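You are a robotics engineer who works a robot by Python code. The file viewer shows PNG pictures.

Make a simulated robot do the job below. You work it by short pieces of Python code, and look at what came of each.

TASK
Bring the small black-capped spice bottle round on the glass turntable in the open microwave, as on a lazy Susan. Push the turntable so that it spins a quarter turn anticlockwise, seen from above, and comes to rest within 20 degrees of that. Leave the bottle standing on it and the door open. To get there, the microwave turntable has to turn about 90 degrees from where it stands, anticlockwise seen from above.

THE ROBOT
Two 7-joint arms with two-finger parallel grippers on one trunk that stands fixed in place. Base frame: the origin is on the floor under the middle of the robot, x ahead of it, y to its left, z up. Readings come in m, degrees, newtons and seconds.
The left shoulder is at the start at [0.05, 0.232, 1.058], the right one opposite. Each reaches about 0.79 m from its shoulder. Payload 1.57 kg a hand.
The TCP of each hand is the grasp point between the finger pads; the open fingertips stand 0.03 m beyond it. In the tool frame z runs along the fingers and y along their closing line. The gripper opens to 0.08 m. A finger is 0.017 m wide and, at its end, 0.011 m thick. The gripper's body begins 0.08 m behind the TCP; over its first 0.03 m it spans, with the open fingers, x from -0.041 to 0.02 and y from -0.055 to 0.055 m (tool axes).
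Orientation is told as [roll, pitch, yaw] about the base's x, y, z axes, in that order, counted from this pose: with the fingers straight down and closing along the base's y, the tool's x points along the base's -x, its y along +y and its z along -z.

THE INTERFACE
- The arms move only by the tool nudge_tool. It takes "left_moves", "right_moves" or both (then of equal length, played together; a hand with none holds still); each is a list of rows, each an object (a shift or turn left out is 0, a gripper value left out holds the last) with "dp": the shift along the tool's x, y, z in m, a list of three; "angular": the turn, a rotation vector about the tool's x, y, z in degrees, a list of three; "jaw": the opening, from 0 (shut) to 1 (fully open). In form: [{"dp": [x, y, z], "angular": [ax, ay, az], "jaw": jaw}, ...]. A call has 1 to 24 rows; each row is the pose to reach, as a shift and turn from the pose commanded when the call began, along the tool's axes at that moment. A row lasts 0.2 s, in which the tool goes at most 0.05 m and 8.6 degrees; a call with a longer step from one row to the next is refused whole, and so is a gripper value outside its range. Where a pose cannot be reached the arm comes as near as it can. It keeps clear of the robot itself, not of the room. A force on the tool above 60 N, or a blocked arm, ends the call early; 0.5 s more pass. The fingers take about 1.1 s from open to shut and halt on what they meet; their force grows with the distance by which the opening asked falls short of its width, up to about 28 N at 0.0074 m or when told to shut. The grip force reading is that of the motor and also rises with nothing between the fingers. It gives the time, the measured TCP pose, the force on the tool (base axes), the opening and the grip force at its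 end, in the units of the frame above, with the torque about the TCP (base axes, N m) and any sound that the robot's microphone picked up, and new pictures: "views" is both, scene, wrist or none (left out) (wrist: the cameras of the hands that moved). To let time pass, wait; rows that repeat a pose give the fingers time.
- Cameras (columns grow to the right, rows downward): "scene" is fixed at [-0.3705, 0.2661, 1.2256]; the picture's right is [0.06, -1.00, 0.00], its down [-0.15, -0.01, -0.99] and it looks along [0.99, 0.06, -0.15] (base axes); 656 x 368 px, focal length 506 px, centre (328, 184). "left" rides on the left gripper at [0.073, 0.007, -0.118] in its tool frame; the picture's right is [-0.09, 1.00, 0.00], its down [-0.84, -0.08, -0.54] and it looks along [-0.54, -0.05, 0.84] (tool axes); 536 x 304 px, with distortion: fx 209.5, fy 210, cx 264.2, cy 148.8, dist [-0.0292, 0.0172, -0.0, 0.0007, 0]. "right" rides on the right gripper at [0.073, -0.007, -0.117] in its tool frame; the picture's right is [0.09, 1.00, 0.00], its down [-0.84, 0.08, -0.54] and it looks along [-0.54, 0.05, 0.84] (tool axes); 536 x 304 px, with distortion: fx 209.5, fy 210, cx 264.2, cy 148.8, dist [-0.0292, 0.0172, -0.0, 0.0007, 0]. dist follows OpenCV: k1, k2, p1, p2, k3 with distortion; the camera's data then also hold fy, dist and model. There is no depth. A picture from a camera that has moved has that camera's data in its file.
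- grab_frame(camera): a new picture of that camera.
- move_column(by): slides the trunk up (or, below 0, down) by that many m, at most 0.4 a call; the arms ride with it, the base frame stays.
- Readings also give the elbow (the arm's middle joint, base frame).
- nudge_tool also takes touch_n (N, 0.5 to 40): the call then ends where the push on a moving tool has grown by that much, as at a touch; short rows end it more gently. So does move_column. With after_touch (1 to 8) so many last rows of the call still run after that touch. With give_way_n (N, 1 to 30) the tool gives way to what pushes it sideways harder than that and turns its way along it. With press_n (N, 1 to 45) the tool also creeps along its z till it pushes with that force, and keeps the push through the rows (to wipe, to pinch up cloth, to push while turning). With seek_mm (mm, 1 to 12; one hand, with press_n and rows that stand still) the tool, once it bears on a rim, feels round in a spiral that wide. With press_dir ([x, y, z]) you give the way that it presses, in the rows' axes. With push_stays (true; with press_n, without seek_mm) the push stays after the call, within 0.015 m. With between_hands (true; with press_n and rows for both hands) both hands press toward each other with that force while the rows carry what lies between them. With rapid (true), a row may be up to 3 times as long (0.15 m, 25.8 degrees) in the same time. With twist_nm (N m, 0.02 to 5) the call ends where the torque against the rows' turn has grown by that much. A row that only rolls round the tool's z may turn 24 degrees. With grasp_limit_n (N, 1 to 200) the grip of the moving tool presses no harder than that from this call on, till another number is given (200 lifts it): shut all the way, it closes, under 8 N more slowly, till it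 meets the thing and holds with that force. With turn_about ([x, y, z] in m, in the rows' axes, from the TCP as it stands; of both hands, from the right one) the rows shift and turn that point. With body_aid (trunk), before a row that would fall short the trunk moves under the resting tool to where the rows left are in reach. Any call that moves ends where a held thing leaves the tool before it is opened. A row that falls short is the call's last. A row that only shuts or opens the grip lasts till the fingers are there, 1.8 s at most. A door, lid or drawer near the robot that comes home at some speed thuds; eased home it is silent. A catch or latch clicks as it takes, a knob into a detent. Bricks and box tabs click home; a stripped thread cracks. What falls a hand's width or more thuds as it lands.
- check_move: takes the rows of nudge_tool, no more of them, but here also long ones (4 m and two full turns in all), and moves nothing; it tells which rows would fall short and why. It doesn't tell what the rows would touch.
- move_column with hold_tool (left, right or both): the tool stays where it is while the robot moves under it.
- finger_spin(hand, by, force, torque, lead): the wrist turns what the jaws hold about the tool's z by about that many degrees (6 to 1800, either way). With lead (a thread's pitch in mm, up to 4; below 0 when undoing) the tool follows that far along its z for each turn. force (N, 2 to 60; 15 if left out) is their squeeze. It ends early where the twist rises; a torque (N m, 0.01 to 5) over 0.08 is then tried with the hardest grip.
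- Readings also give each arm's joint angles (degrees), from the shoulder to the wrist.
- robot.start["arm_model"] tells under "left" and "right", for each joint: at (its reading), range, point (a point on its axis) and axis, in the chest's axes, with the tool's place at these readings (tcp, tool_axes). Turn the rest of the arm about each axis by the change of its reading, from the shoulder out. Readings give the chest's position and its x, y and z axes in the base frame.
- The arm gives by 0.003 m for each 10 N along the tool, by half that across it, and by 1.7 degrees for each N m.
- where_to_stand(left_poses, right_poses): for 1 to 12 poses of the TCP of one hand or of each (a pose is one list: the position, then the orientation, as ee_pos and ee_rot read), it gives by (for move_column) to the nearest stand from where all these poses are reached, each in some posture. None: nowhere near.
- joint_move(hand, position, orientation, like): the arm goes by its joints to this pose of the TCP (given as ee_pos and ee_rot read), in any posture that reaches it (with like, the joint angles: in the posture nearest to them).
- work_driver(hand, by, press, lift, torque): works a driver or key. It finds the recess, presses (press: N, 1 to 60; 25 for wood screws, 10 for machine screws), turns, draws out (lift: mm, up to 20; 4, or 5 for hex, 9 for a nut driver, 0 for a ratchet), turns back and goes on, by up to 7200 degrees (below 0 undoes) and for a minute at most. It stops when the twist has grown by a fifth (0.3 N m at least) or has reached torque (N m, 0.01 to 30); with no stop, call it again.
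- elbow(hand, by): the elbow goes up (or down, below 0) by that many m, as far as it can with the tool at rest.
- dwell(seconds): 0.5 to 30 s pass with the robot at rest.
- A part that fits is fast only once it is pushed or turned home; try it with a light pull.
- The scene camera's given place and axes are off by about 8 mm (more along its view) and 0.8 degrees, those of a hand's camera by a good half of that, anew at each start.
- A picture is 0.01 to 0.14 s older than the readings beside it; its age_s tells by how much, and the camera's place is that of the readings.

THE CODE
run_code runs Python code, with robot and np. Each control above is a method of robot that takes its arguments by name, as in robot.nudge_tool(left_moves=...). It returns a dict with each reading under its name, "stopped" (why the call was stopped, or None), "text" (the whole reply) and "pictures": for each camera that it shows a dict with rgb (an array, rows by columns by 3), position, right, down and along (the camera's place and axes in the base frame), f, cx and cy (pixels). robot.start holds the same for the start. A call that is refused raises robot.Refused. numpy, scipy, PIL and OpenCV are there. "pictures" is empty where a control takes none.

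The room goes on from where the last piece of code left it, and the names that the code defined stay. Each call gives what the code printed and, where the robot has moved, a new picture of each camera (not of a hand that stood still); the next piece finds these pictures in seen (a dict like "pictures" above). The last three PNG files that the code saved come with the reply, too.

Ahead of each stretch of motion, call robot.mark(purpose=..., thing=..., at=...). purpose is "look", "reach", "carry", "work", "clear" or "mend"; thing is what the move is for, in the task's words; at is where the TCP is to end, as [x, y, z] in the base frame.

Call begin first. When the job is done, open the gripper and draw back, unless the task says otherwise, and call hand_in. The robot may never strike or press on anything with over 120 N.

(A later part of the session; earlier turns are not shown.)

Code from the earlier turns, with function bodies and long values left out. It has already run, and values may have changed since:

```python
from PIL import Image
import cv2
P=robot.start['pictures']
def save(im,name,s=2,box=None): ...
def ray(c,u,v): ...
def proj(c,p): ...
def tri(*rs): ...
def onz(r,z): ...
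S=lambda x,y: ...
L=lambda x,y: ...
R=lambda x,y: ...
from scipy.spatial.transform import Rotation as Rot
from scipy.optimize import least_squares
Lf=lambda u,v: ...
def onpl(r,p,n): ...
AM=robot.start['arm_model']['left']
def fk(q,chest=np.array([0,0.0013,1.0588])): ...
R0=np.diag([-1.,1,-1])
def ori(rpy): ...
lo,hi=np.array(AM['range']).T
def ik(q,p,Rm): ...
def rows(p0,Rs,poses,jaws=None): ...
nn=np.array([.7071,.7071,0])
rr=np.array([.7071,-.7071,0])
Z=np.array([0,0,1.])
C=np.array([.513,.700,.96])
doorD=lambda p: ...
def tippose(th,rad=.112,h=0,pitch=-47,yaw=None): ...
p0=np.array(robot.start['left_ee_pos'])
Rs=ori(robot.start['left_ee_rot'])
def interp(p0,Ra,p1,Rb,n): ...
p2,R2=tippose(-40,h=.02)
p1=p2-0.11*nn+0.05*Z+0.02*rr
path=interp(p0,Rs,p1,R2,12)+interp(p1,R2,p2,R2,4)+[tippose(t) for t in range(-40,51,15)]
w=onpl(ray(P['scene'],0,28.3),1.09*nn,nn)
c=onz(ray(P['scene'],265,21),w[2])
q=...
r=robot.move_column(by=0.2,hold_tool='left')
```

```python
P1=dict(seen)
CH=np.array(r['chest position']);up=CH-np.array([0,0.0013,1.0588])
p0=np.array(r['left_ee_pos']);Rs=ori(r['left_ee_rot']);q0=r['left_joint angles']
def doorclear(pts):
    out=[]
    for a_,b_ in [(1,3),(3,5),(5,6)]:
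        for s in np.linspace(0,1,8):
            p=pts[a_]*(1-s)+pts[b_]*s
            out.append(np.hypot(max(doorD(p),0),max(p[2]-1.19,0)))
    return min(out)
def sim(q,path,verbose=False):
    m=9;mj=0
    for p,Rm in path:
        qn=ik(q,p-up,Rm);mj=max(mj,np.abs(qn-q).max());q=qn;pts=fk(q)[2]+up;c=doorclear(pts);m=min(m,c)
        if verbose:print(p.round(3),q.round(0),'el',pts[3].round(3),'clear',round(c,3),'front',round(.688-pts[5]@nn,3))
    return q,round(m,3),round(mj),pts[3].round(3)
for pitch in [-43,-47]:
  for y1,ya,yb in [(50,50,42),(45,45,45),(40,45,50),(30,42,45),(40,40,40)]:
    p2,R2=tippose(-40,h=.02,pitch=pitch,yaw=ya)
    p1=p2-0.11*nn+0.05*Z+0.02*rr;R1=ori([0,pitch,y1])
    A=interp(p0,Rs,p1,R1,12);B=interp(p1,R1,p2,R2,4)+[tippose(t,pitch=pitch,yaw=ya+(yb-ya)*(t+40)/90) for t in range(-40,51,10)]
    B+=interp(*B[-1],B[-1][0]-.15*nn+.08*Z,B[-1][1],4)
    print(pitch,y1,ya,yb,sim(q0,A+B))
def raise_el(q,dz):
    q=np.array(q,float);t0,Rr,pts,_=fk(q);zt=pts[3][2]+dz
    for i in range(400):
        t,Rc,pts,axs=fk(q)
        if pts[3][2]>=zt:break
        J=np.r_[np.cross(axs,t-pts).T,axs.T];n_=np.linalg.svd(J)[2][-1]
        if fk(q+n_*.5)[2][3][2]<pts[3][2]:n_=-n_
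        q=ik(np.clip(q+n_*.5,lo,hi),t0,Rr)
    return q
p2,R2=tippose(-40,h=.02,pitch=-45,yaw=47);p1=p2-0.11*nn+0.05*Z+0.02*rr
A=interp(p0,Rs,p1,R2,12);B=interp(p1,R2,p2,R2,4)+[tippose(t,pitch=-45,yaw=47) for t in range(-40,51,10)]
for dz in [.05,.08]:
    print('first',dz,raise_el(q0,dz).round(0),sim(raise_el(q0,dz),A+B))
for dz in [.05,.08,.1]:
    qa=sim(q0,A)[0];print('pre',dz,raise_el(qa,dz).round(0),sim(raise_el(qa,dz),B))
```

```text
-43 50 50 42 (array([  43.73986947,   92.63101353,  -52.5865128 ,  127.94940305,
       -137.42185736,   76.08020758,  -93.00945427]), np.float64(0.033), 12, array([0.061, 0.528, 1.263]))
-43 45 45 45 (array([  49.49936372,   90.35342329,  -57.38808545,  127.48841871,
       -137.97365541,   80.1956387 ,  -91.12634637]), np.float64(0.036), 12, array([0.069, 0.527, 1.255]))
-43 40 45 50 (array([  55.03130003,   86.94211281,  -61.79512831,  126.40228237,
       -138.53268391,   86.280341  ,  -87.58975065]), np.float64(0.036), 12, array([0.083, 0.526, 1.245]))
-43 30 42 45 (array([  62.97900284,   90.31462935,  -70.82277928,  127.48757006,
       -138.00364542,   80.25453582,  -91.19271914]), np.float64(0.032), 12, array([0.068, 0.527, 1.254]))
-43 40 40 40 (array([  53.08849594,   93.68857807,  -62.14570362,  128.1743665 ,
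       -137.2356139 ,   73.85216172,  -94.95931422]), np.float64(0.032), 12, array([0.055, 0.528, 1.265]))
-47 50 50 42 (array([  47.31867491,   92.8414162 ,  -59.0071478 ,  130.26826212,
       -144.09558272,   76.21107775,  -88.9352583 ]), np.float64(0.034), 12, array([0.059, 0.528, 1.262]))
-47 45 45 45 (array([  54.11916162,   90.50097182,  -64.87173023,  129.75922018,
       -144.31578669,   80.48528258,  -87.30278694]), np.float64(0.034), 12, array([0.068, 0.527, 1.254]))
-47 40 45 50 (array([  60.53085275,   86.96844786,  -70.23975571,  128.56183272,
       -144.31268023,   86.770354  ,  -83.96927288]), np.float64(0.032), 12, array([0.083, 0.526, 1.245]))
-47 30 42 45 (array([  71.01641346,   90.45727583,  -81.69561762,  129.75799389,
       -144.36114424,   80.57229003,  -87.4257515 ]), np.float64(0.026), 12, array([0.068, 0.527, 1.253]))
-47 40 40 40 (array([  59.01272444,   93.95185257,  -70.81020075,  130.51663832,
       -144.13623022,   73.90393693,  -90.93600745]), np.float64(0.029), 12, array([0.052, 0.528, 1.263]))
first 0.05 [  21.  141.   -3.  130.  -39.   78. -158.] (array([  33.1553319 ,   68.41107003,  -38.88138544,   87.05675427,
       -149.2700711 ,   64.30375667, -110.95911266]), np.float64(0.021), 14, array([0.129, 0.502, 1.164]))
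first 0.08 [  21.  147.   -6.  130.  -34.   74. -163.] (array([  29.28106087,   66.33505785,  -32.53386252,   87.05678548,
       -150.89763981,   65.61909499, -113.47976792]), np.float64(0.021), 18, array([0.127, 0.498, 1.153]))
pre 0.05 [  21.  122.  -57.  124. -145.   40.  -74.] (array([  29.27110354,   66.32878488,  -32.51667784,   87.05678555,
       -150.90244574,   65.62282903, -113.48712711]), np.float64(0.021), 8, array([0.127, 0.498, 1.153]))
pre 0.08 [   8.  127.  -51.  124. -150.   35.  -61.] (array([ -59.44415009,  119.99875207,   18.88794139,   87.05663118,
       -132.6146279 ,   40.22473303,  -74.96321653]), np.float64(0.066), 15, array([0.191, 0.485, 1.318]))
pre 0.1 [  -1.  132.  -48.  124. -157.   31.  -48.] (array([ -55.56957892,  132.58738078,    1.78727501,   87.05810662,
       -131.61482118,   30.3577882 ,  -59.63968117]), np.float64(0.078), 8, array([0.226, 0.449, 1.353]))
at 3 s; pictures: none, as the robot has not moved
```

```python
for y1,ya,yb in [(55,55,42),(60,55,40),(65,60,35)]:
    pitch=-45
    p2,R2=tippose(-40,h=.02,pitch=pitch,yaw=ya)
    p1=p2-0.11*nn+0.05*Z+0.025*rr;R1=ori([0,pitch,y1])
    A=interp(p0,Rs,p1,R1,12);B=interp(p1,R1,p2,R2,4)+[tippose(t,pitch=pitch,yaw=ya+(yb-ya)*(t+40)/90) for t in range(-40,51,10)]
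    B+=interp(*B[-1],B[-1][0]-.15*nn+.08*Z,B[-1][1],4)
    print(y1,ya,yb,sim(q0,A+B)[1:])
    if y1==55:
        qa=sim(q0,A,True)[0];print();sim(raise_el(qa,.11),B,True)
```

```text
55 55 42 (np.float64(0.029), 12, array([0.06 , 0.528, 1.265]))
[0.259 0.345 1.208] [  26.  124.   -2.  131.  -53.   86. -143.] el [-0.003  0.477  1.414] clear 0.183 front 0.275
[0.266 0.366 1.194] [  30.  124.  -10.  133.  -60.   83. -141.] el [-0.014  0.48   1.404] clear 0.175 front 0.269
[0.272 0.388 1.18 ] [  34.  124.  -17.  134.  -66.   80. -138.] el [-0.024  0.48   1.399] clear 0.171 front 0.263
[0.279 0.41  1.167] [  37.  125.  -24.  135.  -73.   75. -135.] el [-0.032  0.479  1.397] clear 0.169 front 0.257
[0.286 0.431 1.153] [  38.  126.  -31.  136.  -80.   70. -131.] el [-0.036  0.477  1.397] clear 0.169 front 0.25
[0.292 0.453 1.139] [  37.  126.  -36.  136.  -87.   65. -126.] el [-0.037  0.477  1.397] clear 0.169 front 0.244
[0.299 0.474 1.126] [  37.  126.  -41.  135.  -95.   61. -119.] el [-0.035  0.478  1.397] clear 0.169 front 0.236
[0.306 0.496 1.112] [  35.  125.  -45.  134. -104.   57. -112.] el [-0.03   0.482  1.393] clear 0.167 front 0.228
[0.313 0.518 1.098] [  34.  123.  -49.  133. -114.   56. -103.] el [-0.023  0.488  1.386] clear 0.157 front 0.219
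[0.319 0.539 1.085] [  34.  120.  -53.  131. -123.   55.  -95.] el [-0.015  0.495  1.375] clear 0.141 front 0.21
[0.326 0.561 1.071] [  34.  117.  -56.  128. -131.   56.  -87.] el [-0.006  0.503  1.361] clear 0.124 front 0.199
[0.333 0.582 1.057] [  34.  113.  -59.  124. -139.   57.  -80.] el [0.003 0.51  1.346] clear 0.107 front 0.187

[0.348 0.606 1.045] [ -17.  134.  -38.  117. -150.   32.  -40.] el [0.122 0.453 1.44 ] clear 0.13 front 0.16
[0.363 0.63  1.032] [ -21.  131.  -36.  110. -150.   29.  -42.] el [0.133 0.462 1.423] clear 0.12 front 0.132
[0.378 0.654 1.02 ] [ -27.  129.  -32.  102. -148.   26.  -44.] el [0.146 0.469 1.405] clear 0.109 front 0.105
[0.393 0.678 1.007] [ -34.  127.  -28.   94. -146.   22.  -46.] el [0.16  0.474 1.386] clear 0.098 front 0.077
[0.393 0.678 0.987] [ -38.  124.  -25.   92. -148.   24.  -46.] el [0.16  0.483 1.369] clear 0.098 front 0.077
[0.396 0.659 0.987] [ -36.  124.  -24.   96. -150.   27.  -45.] el [0.157 0.482 1.372] clear 0.113 front 0.089
[0.402 0.641 0.987] [ -36.  124.  -23.   98. -151.   29.  -45.] el [0.159 0.48  1.374] clear 0.125 front 0.098
[0.412 0.624 0.987] [ -37.  125.  -20.  100. -151.   30.  -45.] el [0.165 0.477 1.375] clear 0.137 front 0.103
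[0.424 0.609 0.987] [ -39.  126.  -17.  101. -150.   31.  -45.] el [0.173 0.473 1.375] clear 0.149 front 0.106
[0.439 0.597 0.987] [ -42.  128.  -14.  100. -149.   31.  -46.] el [0.183 0.468 1.375] clear 0.161 front 0.104
[0.455 0.587 0.987] [ -45.  130.  -11.   98. -147.   30.  -46.] el [0.195 0.461 1.373] clear 0.173 front 0.099
[0.473 0.581 0.987] [ -48.  132.   -9.   96. -146.   29.  -47.] el [0.208 0.454 1.371] clear 0.185 front 0.091
[0.492 0.578 0.987] [ -51.  134.   -7.   92. -143.   26.  -48.] el [0.221 0.446 1.368] clear 0.196 front 0.08
[0.511 0.578 0.987] [ -54.  136.   -6.   88. -141.   23.  -49.] el [0.234 0.437 1.364] clear 0.206 front 0.066
[0.485 0.552 1.007] [ -45.  136.   -9.  100. -143.   29.  -48.] el [0.211 0.441 1.39 ] clear 0.209 front 0.103
[0.458 0.525 1.027] [ -36.  136.  -12.  110. -144.   34.  -47.] el [0.19  0.44  1.413] clear 0.215 front 0.141
[0.432 0.499 1.047] [ -29.  138.  -15.  120. -144.   39.  -46.] el [0.17  0.435 1.435] clear 0.225 front 0.178
[0.405 0.472 1.067] [ -22.  140.  -17.  129. -142.   42.  -45.] el [0.15  0.425 1.456] clear 0.232 front 0.216
60 55 40 (np.float64(0.025), 12, array([0.056, 0.527, 1.276]))
65 60 35 (np.float64(0.021), 12, array([0.048, 0.524, 1.306]))
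at 3 s; pictures: none, as the robot has not moved
```

```python
def ease(p0,Ra,p1,Rb,n):
    rv=Rot.from_matrix(Ra.T@Rb).as_rotvec();u=np.arange(1,n+1)/n
    return [(p0+(p1-p0)*s,Ra@Rot.from_rotvec(rv*s).as_matrix()) for s in 3*u**2-2*u**3]
p1=np.array([.330,.578,1.060]);R1=ori([0,-47,53])
A=ease(p0,Rs,p1,R1,15)
robot.mark(purpose='reach',thing='microwave turntable',at=p1.tolist())
r=robot.nudge_tool(left_moves=rows(p0,Rs,A,np.clip(1-np.arange(1,16)/10,0,1)),views='none')
print(r['text'])
```

```text
clock: 6.9
left_ee_pos: [0.3296, 0.5795, 1.0614]
left_ee_rot: [0.0, -47.1, 52.9]
left_ft_force: [0.5, 0.2, 0.1]
left_moment: [-0.02, -0.01, 0.02]
left_finger_gap: 0.0
left_grasp_force: 22.1
left_joint angles: [36.7, 114.2, -63.4, 126.6, -144.1, 55.7, -78.3]
left_elbow: [-0.0053, 0.5081, 1.347]
right_ee_pos: [0.3459, 0.0342, 1.4189]
right_ee_rot: [0.1, 0.0, 0.0]
right_ft_force: [0.5, 0.2, 0.7]
right_moment: [0.01, -0.01, -0.03]
right_finger_gap: 0.08
right_grasp_force: 0.1
right_joint angles: [144.2, -5.4, -95.9, 49.2, -39.4, 115.1, -116.4]
right_elbow: [0.2243, -0.1839, 1.4931]
left joints allow a turn about the tool's z of: [150.0, -270.0]
trunk travel left (down, up): [-0.426, 0.017]
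chest position: [-0.0007, -0.0004, 1.258]
chest axes: [[1.0, 0.0, 0.0], [0.0, 1.0, 0.0], [0.0, 0.0, 1.0]]
at 7 s; pictures: scene, left
```

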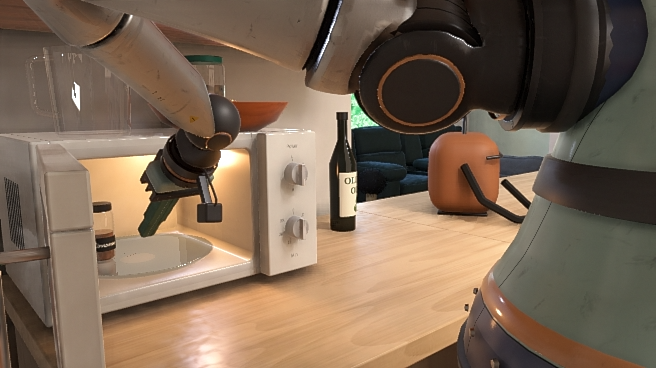

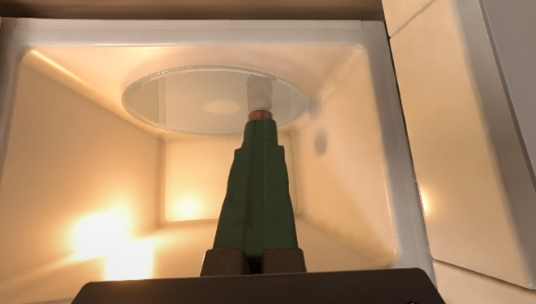

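```python
P2=dict(seen)
save(P2['left']['rgb'],'l.png',7,(105,40,325,160))
save(P2['scene']['rgb'],'s.png',5,(40,100,330,330))
save(P2['left']['rgb'],'l2.png',3)
print({a:b for a,b in P2['left'].items() if a!='rgb'})
pc=np.array(r['left_ee_pos']);Rc=ori(r['left_ee_rot'])
print(proj(P2['scene'],pc+Rc@[0,0,.03]),proj(P2['left'],[pc+Rc@[.0085,y,.03] for y in (-.011,0,.011)]))
```

```text
{'position': array([0.2416, 0.4735, 1.0874]), 'right': array([-0.7561,  0.6509,  0.0688]), 'down': array([0.1652, 0.088 , 0.9823]), 'along': array([ 0.6333,  0.7541, -0.174 ]), 'f': 209.5, 'cx': 264.2, 'cy': 148.8, 'fy': 210.0, 'dist': array([-0.0292,  0.0172, -0.    ,  0.0007,  0.    ]), 'model': 'radial', 'age_s': 0.023}
[[136.89093786 232.54204817]] [[249.80619824 117.27509174]
 [264.01783543 116.03126326]
 [278.33024474 114.78744143]]
at 7 s; pictures: l.png, s.png, l2.png
```

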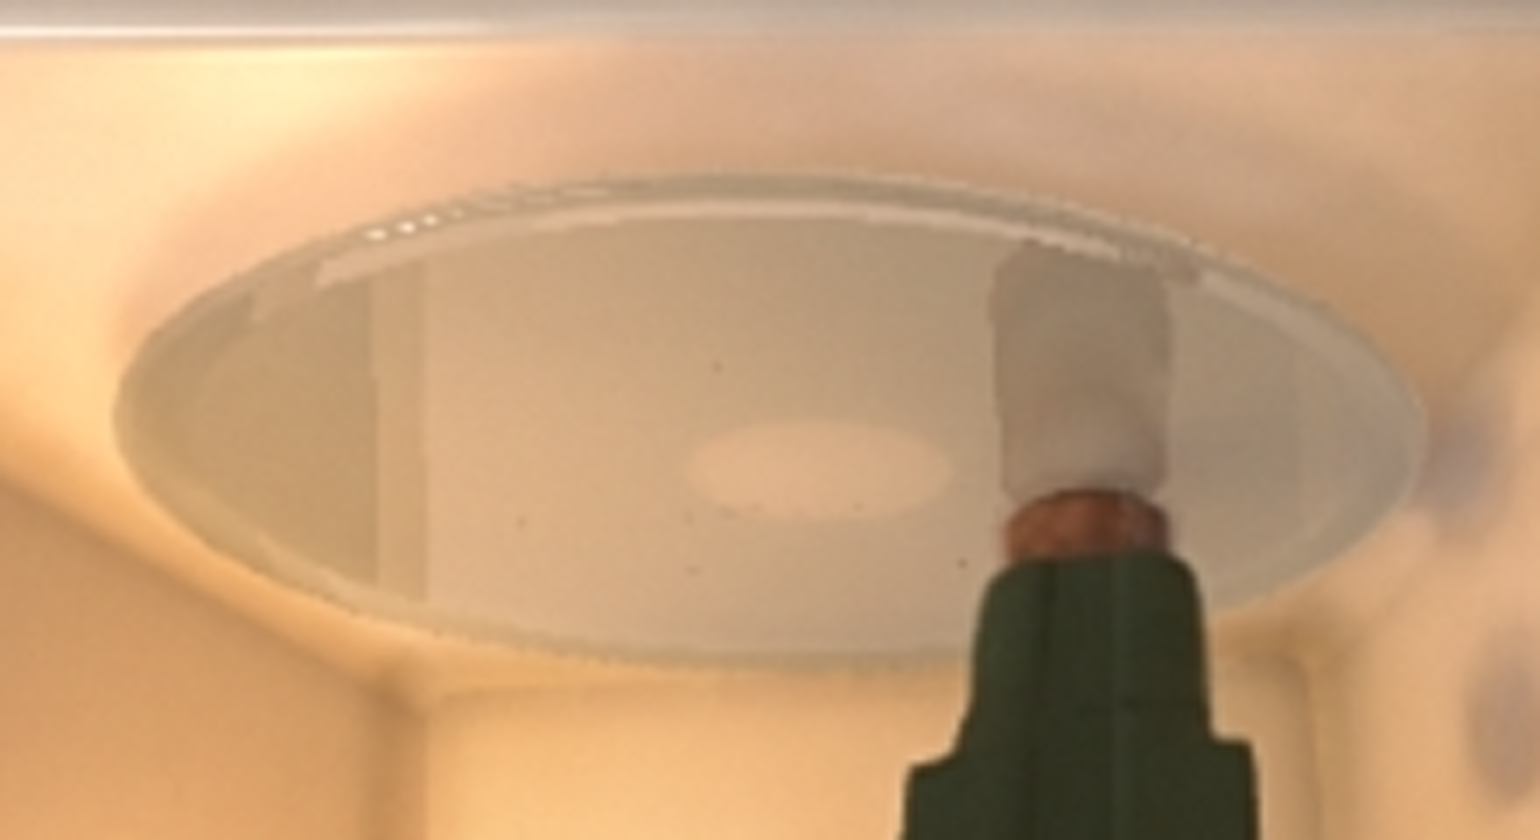

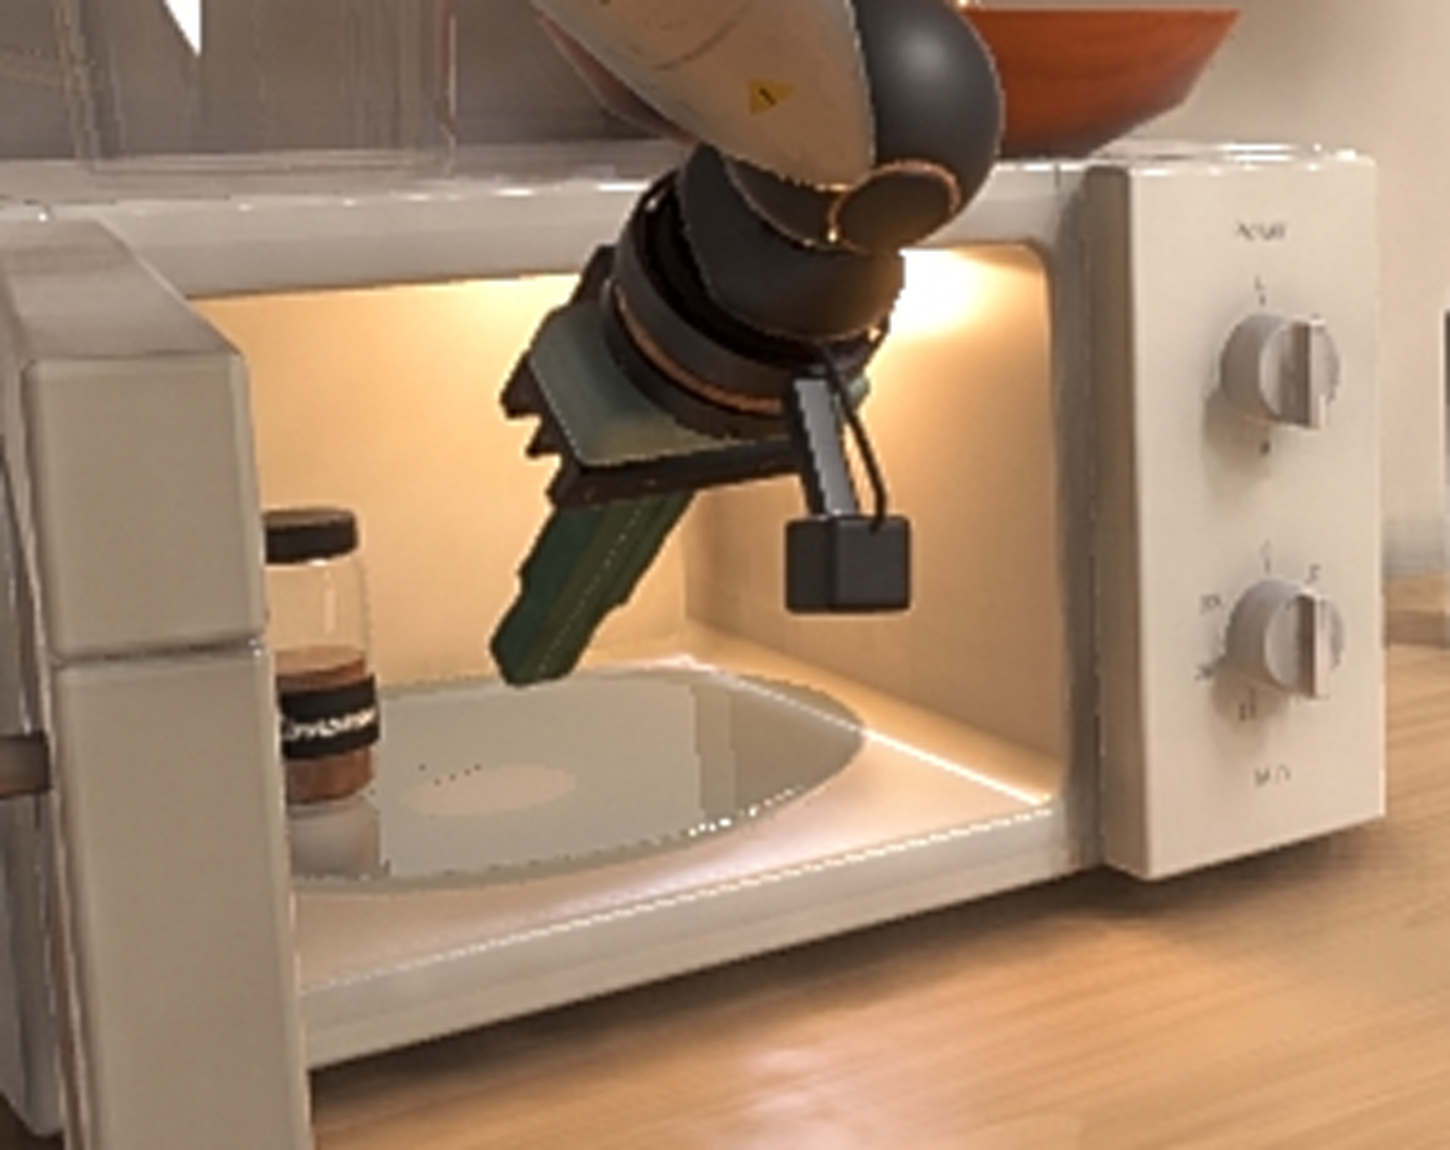

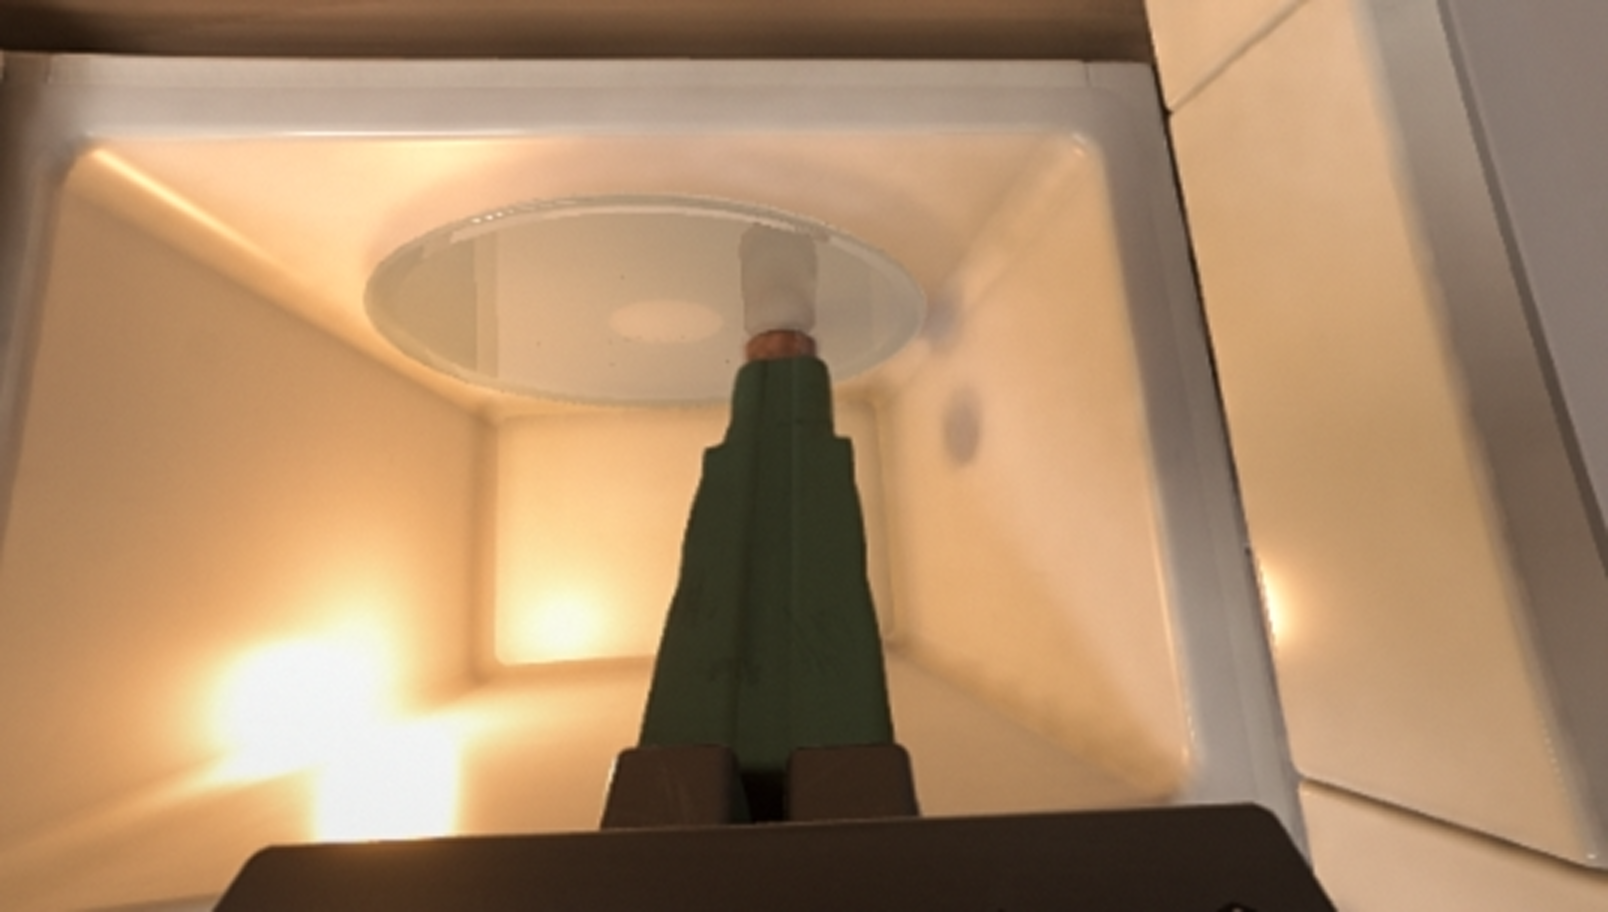

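```python
def adj(c,x):
    M=np.array([c['right'],c['down'],c['along']]).T;M2=M@Rot.from_rotvec(x[3:]).as_matrix()
    d=dict(c);d.update(position=c['position']+M@x[:3],right=M2[:,0],down=M2[:,1],along=M2[:,2]);return d
uv=lambda pts,s,ox,oy:(np.array(pts,float)+.5)/s-.5+[ox,oy]
rimL0=uv([(500,810),(560,722),(700,622),(850,565),(950,553),(1060,572),(1130,630),(1155,705),(1130,790),(1000,932),(850,1015),(700,1048)],5,280,0)
rimS=uv([(400,673),(500,675),(600,665),(700,640),(800,598),(852,548),(810,513),(700,493),(600,493),(480,505)],4,0,110)
rimL2=uv([(113,415),(160,335),(300,250),(500,190),(750,170),(1000,192),(1200,245),(1350,325),(1425,435),(1380,530),(1250,615),(950,668),(750,672),(500,650),(300,595),(170,515)],7,105,40)
def res(x):
    l0,l2,s=adj(P['left'],x[:6]),adj(P2['left'],x[:6]),adj(P['scene'],x[6:12])
    cx,cy,zr,Rr,zh,bx,by,zc=x[12:20]
    out=[x[:3]/.004,x[3:6]/.008,x[6:9]/.008,x[9:12]/.014]
    t=np.linspace(0,2*np.pi,721);circ=np.c_[cx+Rr*np.cos(t),cy+Rr*np.sin(t),zr+0*t]
    for c,pts in [(l0,rimL0),(l2,rimL2),(s,rimS)]:
        q=proj(c,circ);e=[]
        for p in pts:
            i=np.argmin(np.linalg.norm(q[:-1]-p,axis=1));d=q[i+1]-q[i];d/=np.linalg.norm(d);v=p-q[i];e.append(d[0]*v[1]-d[1]*v[0])
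        out.append(np.array(e)/1.5)
    hub=[cx,cy,zh]
    for c,p,o in [(l0,hub,uv((768,826),5,280,0)),(l2,hub,uv((818,470),7,105,40)),(s,hub,uv((550,592),4,0,110)),
        (l0,[bx,by,zc],uv((1168,912),5,280,0)),(s,[bx,by,zc],uv((403,372),4,0,110)),(l2,[bx,by,zh],uv((1088,520),7,105,40)),
        (l2,pc+Rc@[.0085,0,.03],uv((1088,555),7,105,40)),(s,pc+Rc@[0,0,.03],uv((530,660),5,40,100))]:
        out.append(proj(c,np.array(p))[0]-o)
    return np.concatenate(out)
sol=least_squares(res,np.r_[np.zeros(12),.51,.70,.96,.14,.96,.46,.73,1.07],x_scale=.01);X=sol.x
print(X.round(4),sol.cost);print(np.sqrt(np.diag(np.linalg.inv(sol.jac.T@sol.jac)))[12:].round(4))
C=np.array([X[12],X[13],X[16]]);b0=np.array([X[17],X[18],X[16]])-C
ang=lambda b:np.degrees(np.arctan2(b@rr,-b@nn))
print('bottle',np.linalg.norm(b0),ang(b0))
l0,l2=adj(P['left'],X[:6]),adj(P2['left'],X[:6])
cb=tri(ray(l0,*uv((990,325),5,280,0)),ray(l2,*uv((1090,135),3,0,0)));print(cb)
for p in [(80,140),(1095,135),(1195,795),(0,560)]:
    w=onpl(ray(l2,*uv(p,3,0,0)),cb[0],nn);print(w.round(3),'n',((w-C)@nn).round(3),'r',((w-C)@rr).round(3))
```

```text
[ 0.0041 -0.0016  0.0103  0.0138 -0.0096  0.0034 -0.006  -0.0048  0.0036
 -0.0019 -0.0109 -0.0125  0.4967  0.6833  0.9633  0.1345  0.9543  0.4651
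  0.7352  1.0571] 29.592698175860654
[0.0036 0.0032 0.002  0.0019 0.0022 0.004  0.0042 0.0025]
bottle 0.06078349941577771 -103.65461193295637
(array([0.2838, 0.6859, 0.9555]), [0.0004, 0.0004])
[0.495 0.474 0.951] n -0.149 r 0.147
[0.282 0.687 0.955] n -0.149 r -0.155
[0.286 0.684 1.15 ] n -0.149 r -0.149
[0.497 0.473 1.068] n -0.149 r 0.149
at 7 s; pictures: none, as the robot has not moved
```

```python
print(tri(L(768,826),ray(P2['left'],*uv((818,470),7,105,40))))
robot.mark(purpose='reach',thing='microwave turntable',at=p1.tolist())
r=robot.elbow(hand='left',by=0.11)
print(r['text'])
pa,Ra=tippose(-45,rad=.10,h=.022,pitch=-47,yaw=53)
B=ease(p1,R1,pa,Ra,6)+[tippose(t,rad=.10,yaw=53-(t+45)*11/90) for t in range(-45,46,15)]
sim(r['left_joint angles'],B,True)
```

```text
(array([0.5115, 0.6955, 0.9504]), [0.0054, 0.0054])
clock: 8.5
left_ee_pos: [0.3297, 0.5793, 1.0616]
left_ee_rot: [0.0, -47.1, 52.8]
left_ft_force: [1.0, 0.1, -0.6]
left_moment: [-0.02, 0.0, 0.0]
left_finger_gap: 0.0
left_grasp_force: 22.2
left_joint angles: [-8.3, 134.8, -42.5, 126.6, -155.3, 38.5, -39.9]
left_elbow: [0.0934, 0.4496, 1.4508]
right_ee_pos: [0.3461, 0.0341, 1.4189]
right_ee_rot: [0.1, -0.1, 0.0]
right_ft_force: [0.3, -0.2, 0.4]
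right_moment: [0.05, 0.02, 0.0]
right_finger_gap: 0.08
right_grasp_force: 0.1
right_joint angles: [144.2, -5.5, -95.9, 49.0, -39.4, 115.2, -116.5]
right_elbow: [0.2214, -0.1859, 1.4922]
trunk travel left (down, up): [-0.426, 0.017]
chest position: [0.0002, 0.0004, 1.2579]
chest axes: [[1.0, 0.0, -0.0002], [0.0, 1.0, 0.0002], [0.0002, -0.0002, 1.0]]
[0.334 0.585 1.056] [ -10.  134.  -42.  125. -155.   38.  -40.] el [0.098 0.454 1.446] clear 0.137 front 0.19
[0.345 0.602 1.045] [ -12.  131.  -40.  120. -155.   36.  -42.] el [0.105 0.463 1.433] clear 0.13 front 0.171
[0.359 0.624 1.031] [ -17.  128.  -38.  113. -155.   34.  -43.] el [0.114 0.473 1.415] clear 0.119 front 0.145
[0.372 0.646 1.018] [ -22.  125.  -34.  105. -154.   31.  -45.] el [0.124 0.482 1.397] clear 0.109 front 0.12
[0.383 0.664 1.007] [ -26.  122.  -31.  100. -153.   28.  -47.] el [0.132 0.487 1.382] clear 0.101 front 0.1
[0.387 0.67  1.003] [ -29.  122.  -29.   97. -152.   27.  -48.] el [0.136 0.489 1.376] clear 0.098 front 0.092
[0.387 0.67  0.981] [ -32.  118.  -25.   95. -155.   29.  -48.] el [0.135 0.498 1.356] clear 0.094 front 0.092
[0.39  0.645 0.981] [ -31.  118.  -24.  100. -157.   33.  -47.] el [0.133 0.497 1.359] clear 0.104 front 0.109
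[0.4   0.621 0.981] [ -32.  119.  -21.  103. -157.   35.  -48.] el [0.138 0.495 1.36 ] clear 0.117 front 0.119
[0.415 0.601 0.981] [ -36.  119.  -16.  104. -156.   37.  -49.] el [0.148 0.492 1.358] clear 0.132 front 0.123
[0.435 0.585 0.981] [ -41.  121.  -11.  103. -154.   37.  -50.] el [0.162 0.487 1.356] clear 0.145 front 0.12
[0.459 0.576 0.981] [ -46.  124.   -6.  100. -152.   36.  -51.] el [0.179 0.479 1.354] clear 0.159 front 0.11
[0.485 0.573 0.981] [ -51.  126.   -2.   95. -149.   33.  -52.] el [0.198 0.47  1.352] clear 0.173 front 0.094
at 9 s; pictures: scene
```

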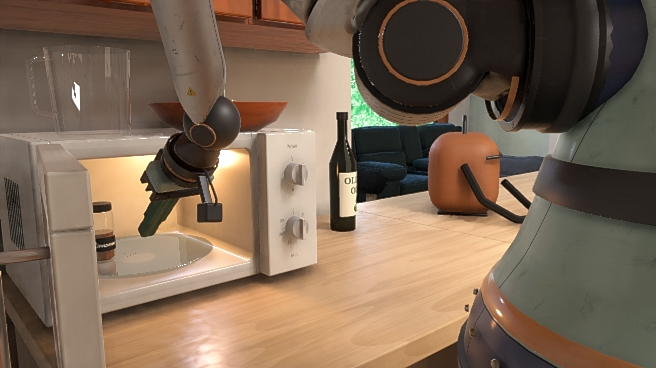

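```python
C=np.array([.500,.686,.955])
pa,Ra=tippose(-45,rad=.10,h=.022,pitch=-47,yaw=53)
robot.mark(purpose='reach',thing='microwave turntable',at=pa.tolist())
r=robot.nudge_tool(left_moves=rows(p1,R1,ease(p1,R1,pa,Ra,9)))
print(r['text'])
```

```text
clock: 10.7
left_ee_pos: [0.39, 0.6738, 1.0046]
left_ee_rot: [0.1, -47.0, 52.8]
left_ft_force: [0.4, 0.7, -0.1]
left_moment: [-0.02, 0.01, 0.04]
left_finger_gap: 0.0
left_grasp_force: 21.9
left_joint angles: [-23.6, 116.2, -27.9, 95.8, -147.6, 29.6, -59.5]
left_elbow: [0.1155, 0.5016, 1.3628]
right_ee_pos: [0.3459, 0.0342, 1.419]
right_ee_rot: [0.1, -0.1, 0.0]
right_ft_force: [0.4, 0.1, -1.1]
right_moment: [0.0, 0.0, -0.01]
right_finger_gap: 0.08
right_grasp_force: 0.0
right_joint angles: [144.2, -5.4, -95.9, 49.1, -39.4, 115.1, -116.4]
right_elbow: [0.2226, -0.1837, 1.4943]
left joints allow a turn about the tool's z of: [150.0, -260.0]
trunk travel left (down, up): [-0.426, 0.017]
chest position: [0.0, 0.0006, 1.2583]
chest axes: [[1.0, 0.0, 0.0], [0.0, 1.0, 0.0], [0.0, 0.0, 1.0]]
at 11 s; pictures: scene, left
```

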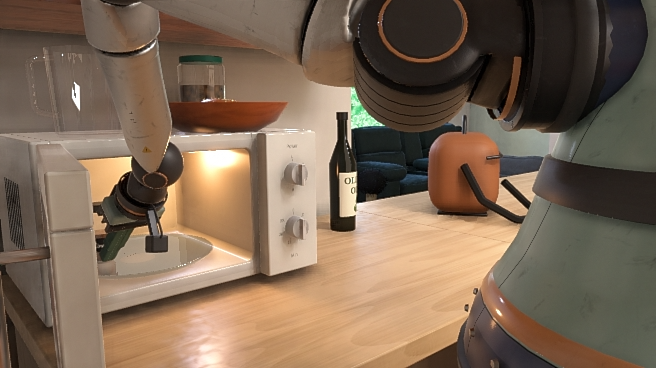

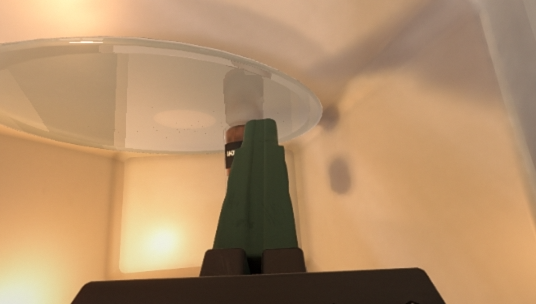

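```python
P3=dict(seen)
l3=adj(P3['left'],X[:6])
im=cv2.resize(P3['left']['rgb'][20:200,0:340],None,fx=5,fy=5,interpolation=cv2.INTER_CUBIC)
t=np.linspace(0,2*np.pi,73);circ=np.c_[X[12]+X[15]*np.cos(t),X[13]+X[15]*np.sin(t),X[14]+0*t]
tip=np.array(r['left_ee_pos'])+ori(r['left_ee_rot'])@[.0085,0,.03]
for p in proj(l3,np.r_[circ,[[X[12],X[13],X[16]],[X[17],X[18],X[16]],tip,[tip[0],tip[1],X[16]]]]):
    cv2.circle(im,(int((p[0]+.5)*5),int((p[1]-20+.5)*5)),3,(0,0,255),-1)
Image.fromarray(im).save('l.png')
```

```text
at 11 s; pictures: l.png
```

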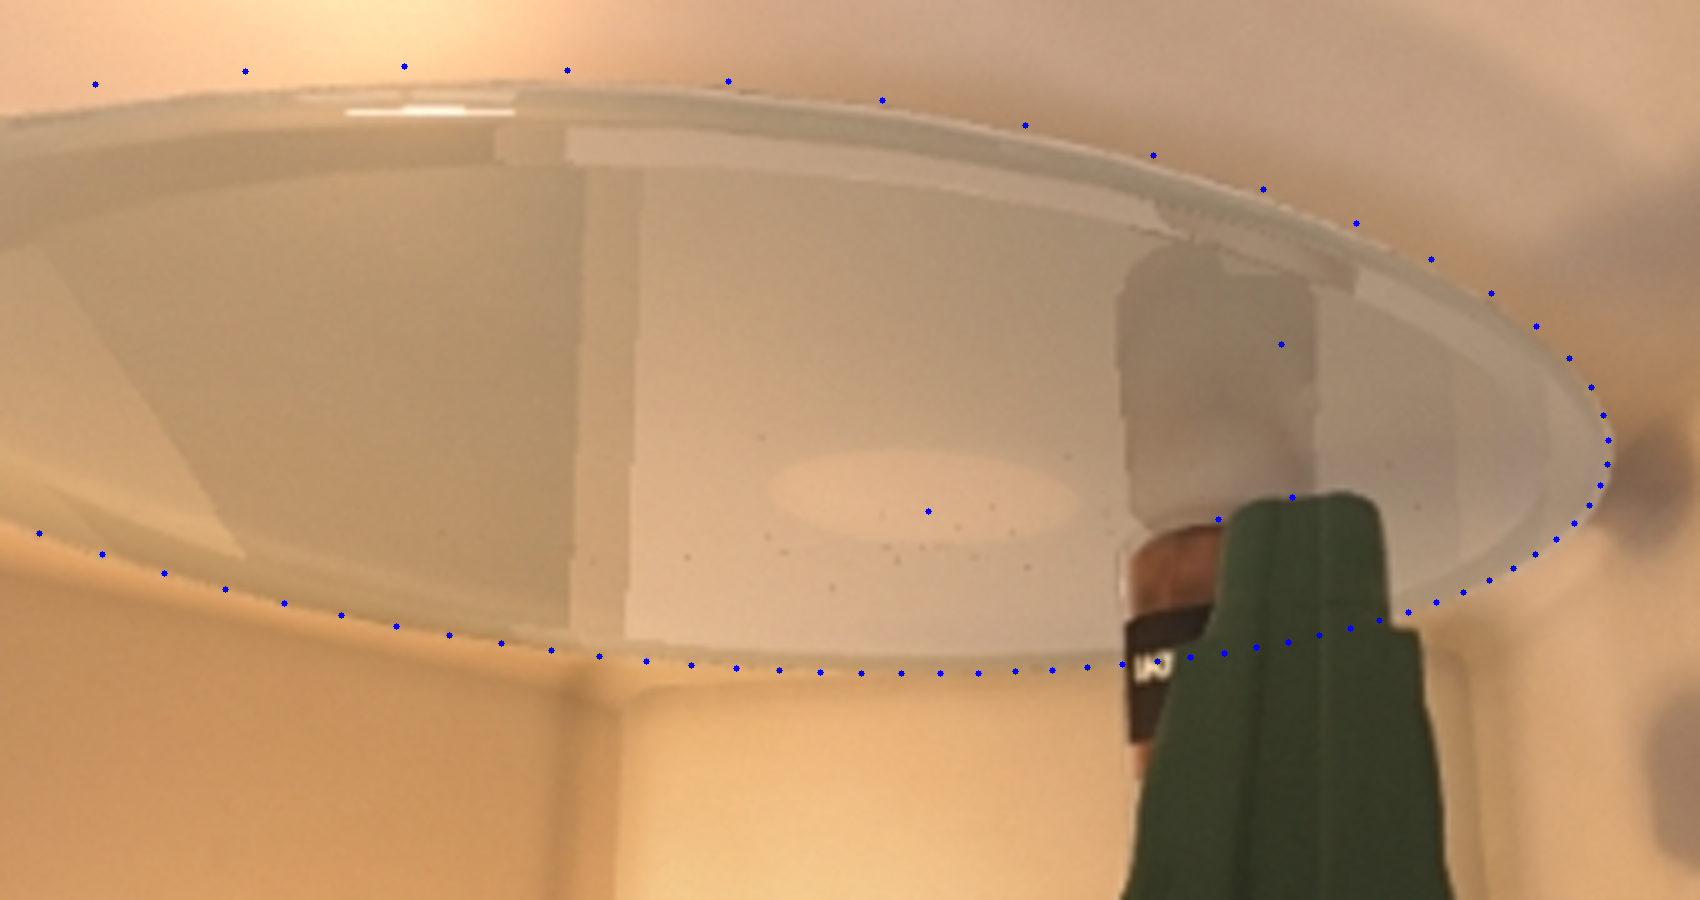

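```python
dz=[.004,.008,.011,.013]+list(np.arange(.014,.0281,.001))
robot.mark(purpose='reach',thing='microwave turntable',at=(pa-.018*Z).tolist())
r=robot.nudge_tool(left_moves=rows(pa,Ra,[(pa-d*Z,Ra) for d in dz]),touch_n=2.5)
print(r['text'])
tip=np.array(r['left_ee_pos'])+ori(r['left_ee_rot'])@[.0085,0,.03];print(tip)
```

```text
clock: 13.3
left_ee_pos: [0.3899, 0.6739, 0.9875]
left_ee_rot: [0.1, -47.2, 52.9]
left_ft_force: [-0.1, -0.9, 0.6]
left_moment: [0.0, -0.02, 0.02]
left_finger_gap: 0.0
left_grasp_force: 22.1
left_joint angles: [-26.0, 112.8, -25.0, 94.5, -149.7, 31.1, -60.0]
left_elbow: [0.1141, 0.5057, 1.3462]
right_ee_pos: [0.3458, 0.0341, 1.419]
right_ee_rot: [0.1, 0.0, 0.0]
right_ft_force: [-0.2, 0.8, 0.0]
right_moment: [-0.01, -0.04, -0.02]
right_finger_gap: 0.08
right_grasp_force: 0.0
right_joint angles: [144.2, -5.4, -95.9, 49.1, -39.4, 115.1, -116.4]
right_elbow: [0.2217, -0.1841, 1.4929]
left joints allow a turn about the tool's z of: [140.0, -260.0]
trunk travel left (down, up): [-0.427, 0.016]
chest position: [-0.0001, 0.0005, 1.2582]
chest axes: [[1.0, 0.0, 0.0001], [0.0, 1.0, 0.0001], [-0.0001, -0.0001, 1.0]]
stopped in row 11 (left hand): the force on the tool changed by as much as was asked; the commanded pose now lies on the row's line, as far along as the tool got
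[0.39965229 0.68688164 0.96088009]
at 13 s; pictures: scene, left
```

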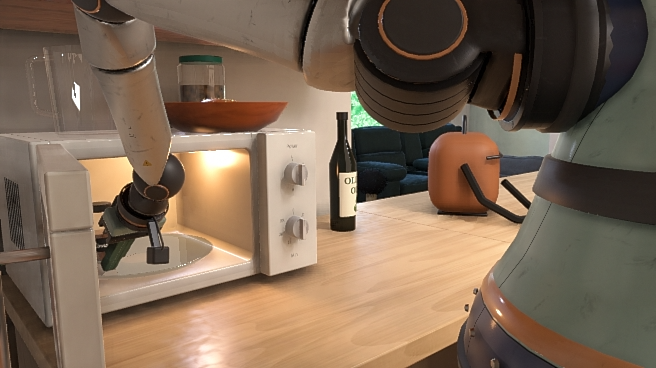

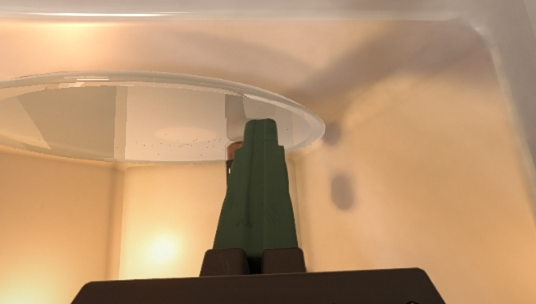

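```python
C=np.array([.500,.686,.961])
ps,Rs2=tippose(-45,rad=.10,pitch=-47,yaw=53)
v=np.minimum(1,np.minimum(np.arange(1,23),np.arange(22,0,-1))/5.);s=np.r_[0,0,np.cumsum(v)/v.sum()]
W=[tippose(-45+90*k,rad=.10,h=-.0005,pitch=-47,yaw=53-10*k) for k in s]
print(sim(r['left_joint angles'],W))
robot.mark(purpose='work',thing='microwave turntable',at=W[-1][0].tolist())
r=robot.nudge_tool(left_moves=rows(ps,Rs2,W),press_n=5,press_dir=(Rs2.T@-Z).tolist())
print(r['text'])
```

```text
(array([ -50.27395977,  121.37749645,    4.06239774,   94.65241145,
       -144.61731917,   36.09489395,  -62.02829746]), np.float64(0.086), 3, array([0.182, 0.483, 1.34 ]))
clock: 18.5
left_ee_pos: [0.4876, 0.5766, 0.989]
left_ee_rot: [0.0, -47.1, 43.3]
left_ft_force: [-1.0, 0.5, 5.0]
left_moment: [0.1, -0.03, 0.04]
left_finger_gap: 0.0
left_grasp_force: 22.0
left_joint angles: [-50.8, 120.4, 5.2, 94.4, -144.8, 36.7, -62.8]
left_elbow: [0.1789, 0.4849, 1.3384]
right_ee_pos: [0.346, 0.0348, 1.4193]
right_ee_rot: [0.1, -0.1, 0.0]
right_ft_force: [-0.5, 0.3, 0.7]
right_moment: [0.0, 0.0, -0.02]
right_finger_gap: 0.08
right_grasp_force: 0.0
right_joint angles: [144.2, -5.4, -95.9, 49.1, -39.4, 115.1, -116.4]
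right_elbow: [0.2217, -0.1841, 1.4929]
left joints allow a turn about the tool's z of: [150.0, -250.0]
trunk travel left (down, up): [-0.427, 0.016]
chest position: [-0.0002, 0.0002, 1.2581]
chest axes: [[1.0, 0.0, 0.0005], [0.0, 1.0, 0.0004], [-0.0005, -0.0004, 1.0]]
at 19 s; pictures: scene, left
```

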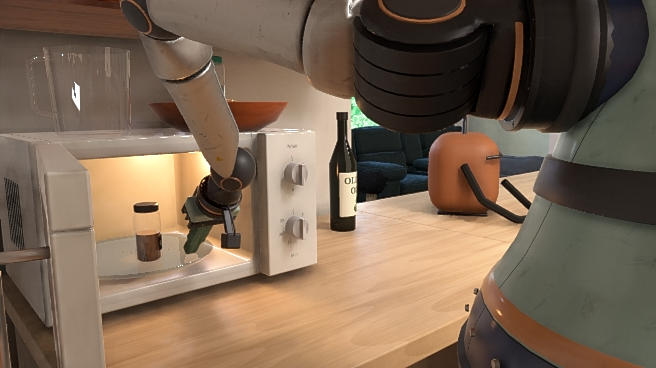

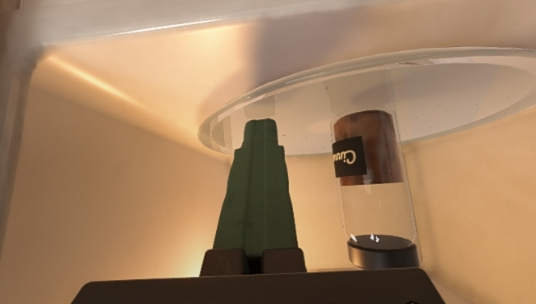

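```python
P4=dict(seen)
l4,s4=adj(P4['left'],X[:6]),adj(P4['scene'],X[6:12])
Cc=np.array([X[12],X[13],0])
for a_,b_ in [((382,253),(146.5,207)),((370.5,180),(148.5,234))]:
    p,e=tri(ray(l4,*a_),ray(s4,*b_));b=p-Cc;print(p,e,np.linalg.norm(b[:2]),ang(b),'turn',ang(b)-ang(b0))
save(P4['scene']['rgb'],'s.png',5,(40,100,330,330))
```

```text
[0.4542 0.6442 1.0567] [0.0005, 0.0005] 0.05778818451116427 -2.4102440464731867 turn 101.24436788648319
[0.4534 0.6425 1.0098] [0.0006, 0.0006] 0.0595318604920221 -1.726727502478336 turn 101.92788443047803
at 19 s; pictures: s.png
```

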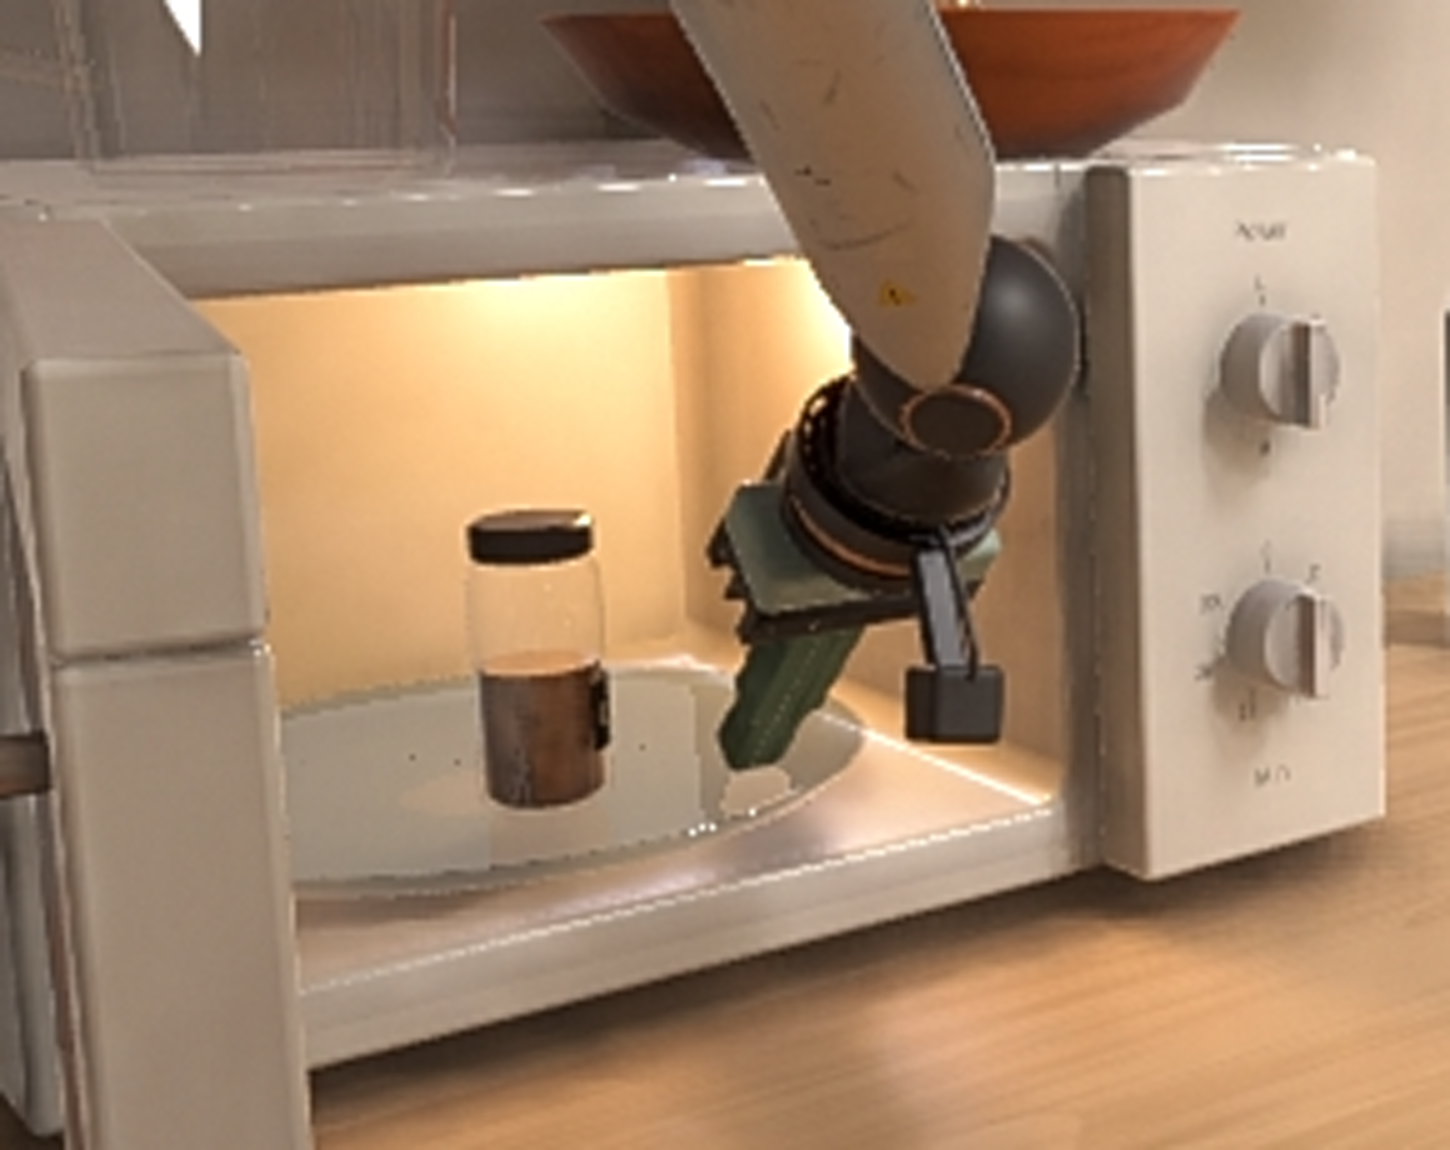

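```python
rimL3=uv([(0,122),(300,88),(600,82),(900,112),(1200,185),(1450,290),(1590,400),(1614,460),(1550,560),(1450,605),(1000,672),(750,668),(500,645),(250,595),(50,540)],5,0,20)
def res2(x):
    l0,l2,l3,l4=[adj(p['left'],x[:6]) for p in (P,P2,P3,P4)];s=adj(P['scene'],x[6:12])
    cx,cy,zr,Rr,zh,rb,a0,a1,zc=x[12:21]
    out=[x[:3]/.004,x[3:6]/.008,x[6:9]/.008,x[9:12]/.014]
    t=np.linspace(0,2*np.pi,721);circ=np.c_[cx+Rr*np.cos(t),cy+Rr*np.sin(t),zr+0*t]
    for c,pts in [(l0,rimL0),(l2,rimL2),(l3,rimL3),(s,rimS)]:
        q=proj(c,circ);e=[]
        for p in pts:
            i=np.argmin(np.linalg.norm(q[:-1]-p,axis=1));d=q[i+1]-q[i];d/=np.linalg.norm(d);v=p-q[i];e.append(d[0]*v[1]-d[1]*v[0])
        out.append(np.array(e)/3)
    hub=[cx,cy,zh];bp=lambda a,z:np.array([cx,cy,z])+rb*(np.sin(a)*rr-np.cos(a)*nn)
    for c,p,o in [(l0,hub,uv((768,826),5,280,0)),(l2,hub,uv((818,472),7,105,40)),(l3,hub,uv((925,501),5,0,20)),(s,hub,uv((550,592),4,0,110)),
        (l0,bp(a0,zc),uv((1153,900),5,280,0)),(s,bp(a0,zc),uv((295,535),5,40,100)),(s,bp(a1,zc),uv((531,536),5,40,100)),(l4,bp(a1,zc),(382,253)),
        (l2,pc+Rc@[.0085,0,.03],uv((1088,555),7,105,40)),(s,pc+Rc@[0,0,.03],uv((530,660),5,40,100))]:
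        out.append(proj(c,np.array(p))[0]-o)
    out.append([proj(l2,bp(a0,.965))[0,0]-uv((1088,0),7,105,40)[0],proj(l3,bp(a0,.955))[0,0]-uv((1220,0),5,0,20)[0]])
    return np.concatenate(out)
so=least_squares(res2,np.r_[X[:17],.06,-1.8,0,1.055],x_scale=.01);Y=so.x
cov=np.linalg.inv(so.jac.T@so.jac)
print(Y.round(4),so.cost,'turn',np.degrees(Y[19]-Y[18]),'+-',np.degrees(np.sqrt(cov[18,18]+cov[19,19]-2*cov[18,19])))
```

```text
[ 3.9000e-03 -2.7000e-03  1.0900e-02  6.8000e-03 -7.2000e-03  4.0000e-04
 -7.2000e-03  1.0000e-04  1.0000e-04 -9.0000e-04 -5.8000e-03  2.4000e-03
  4.9930e-01  6.8520e-01  9.6370e-01  1.3580e-01  9.5210e-01  6.0900e-02
 -1.5657e+00 -5.0700e-02  1.0568e+00] 10.198829292141028 turn 86.79879820142493 +- 4.22057854296498
at 19 s; pictures: none, as the robot has not moved
```

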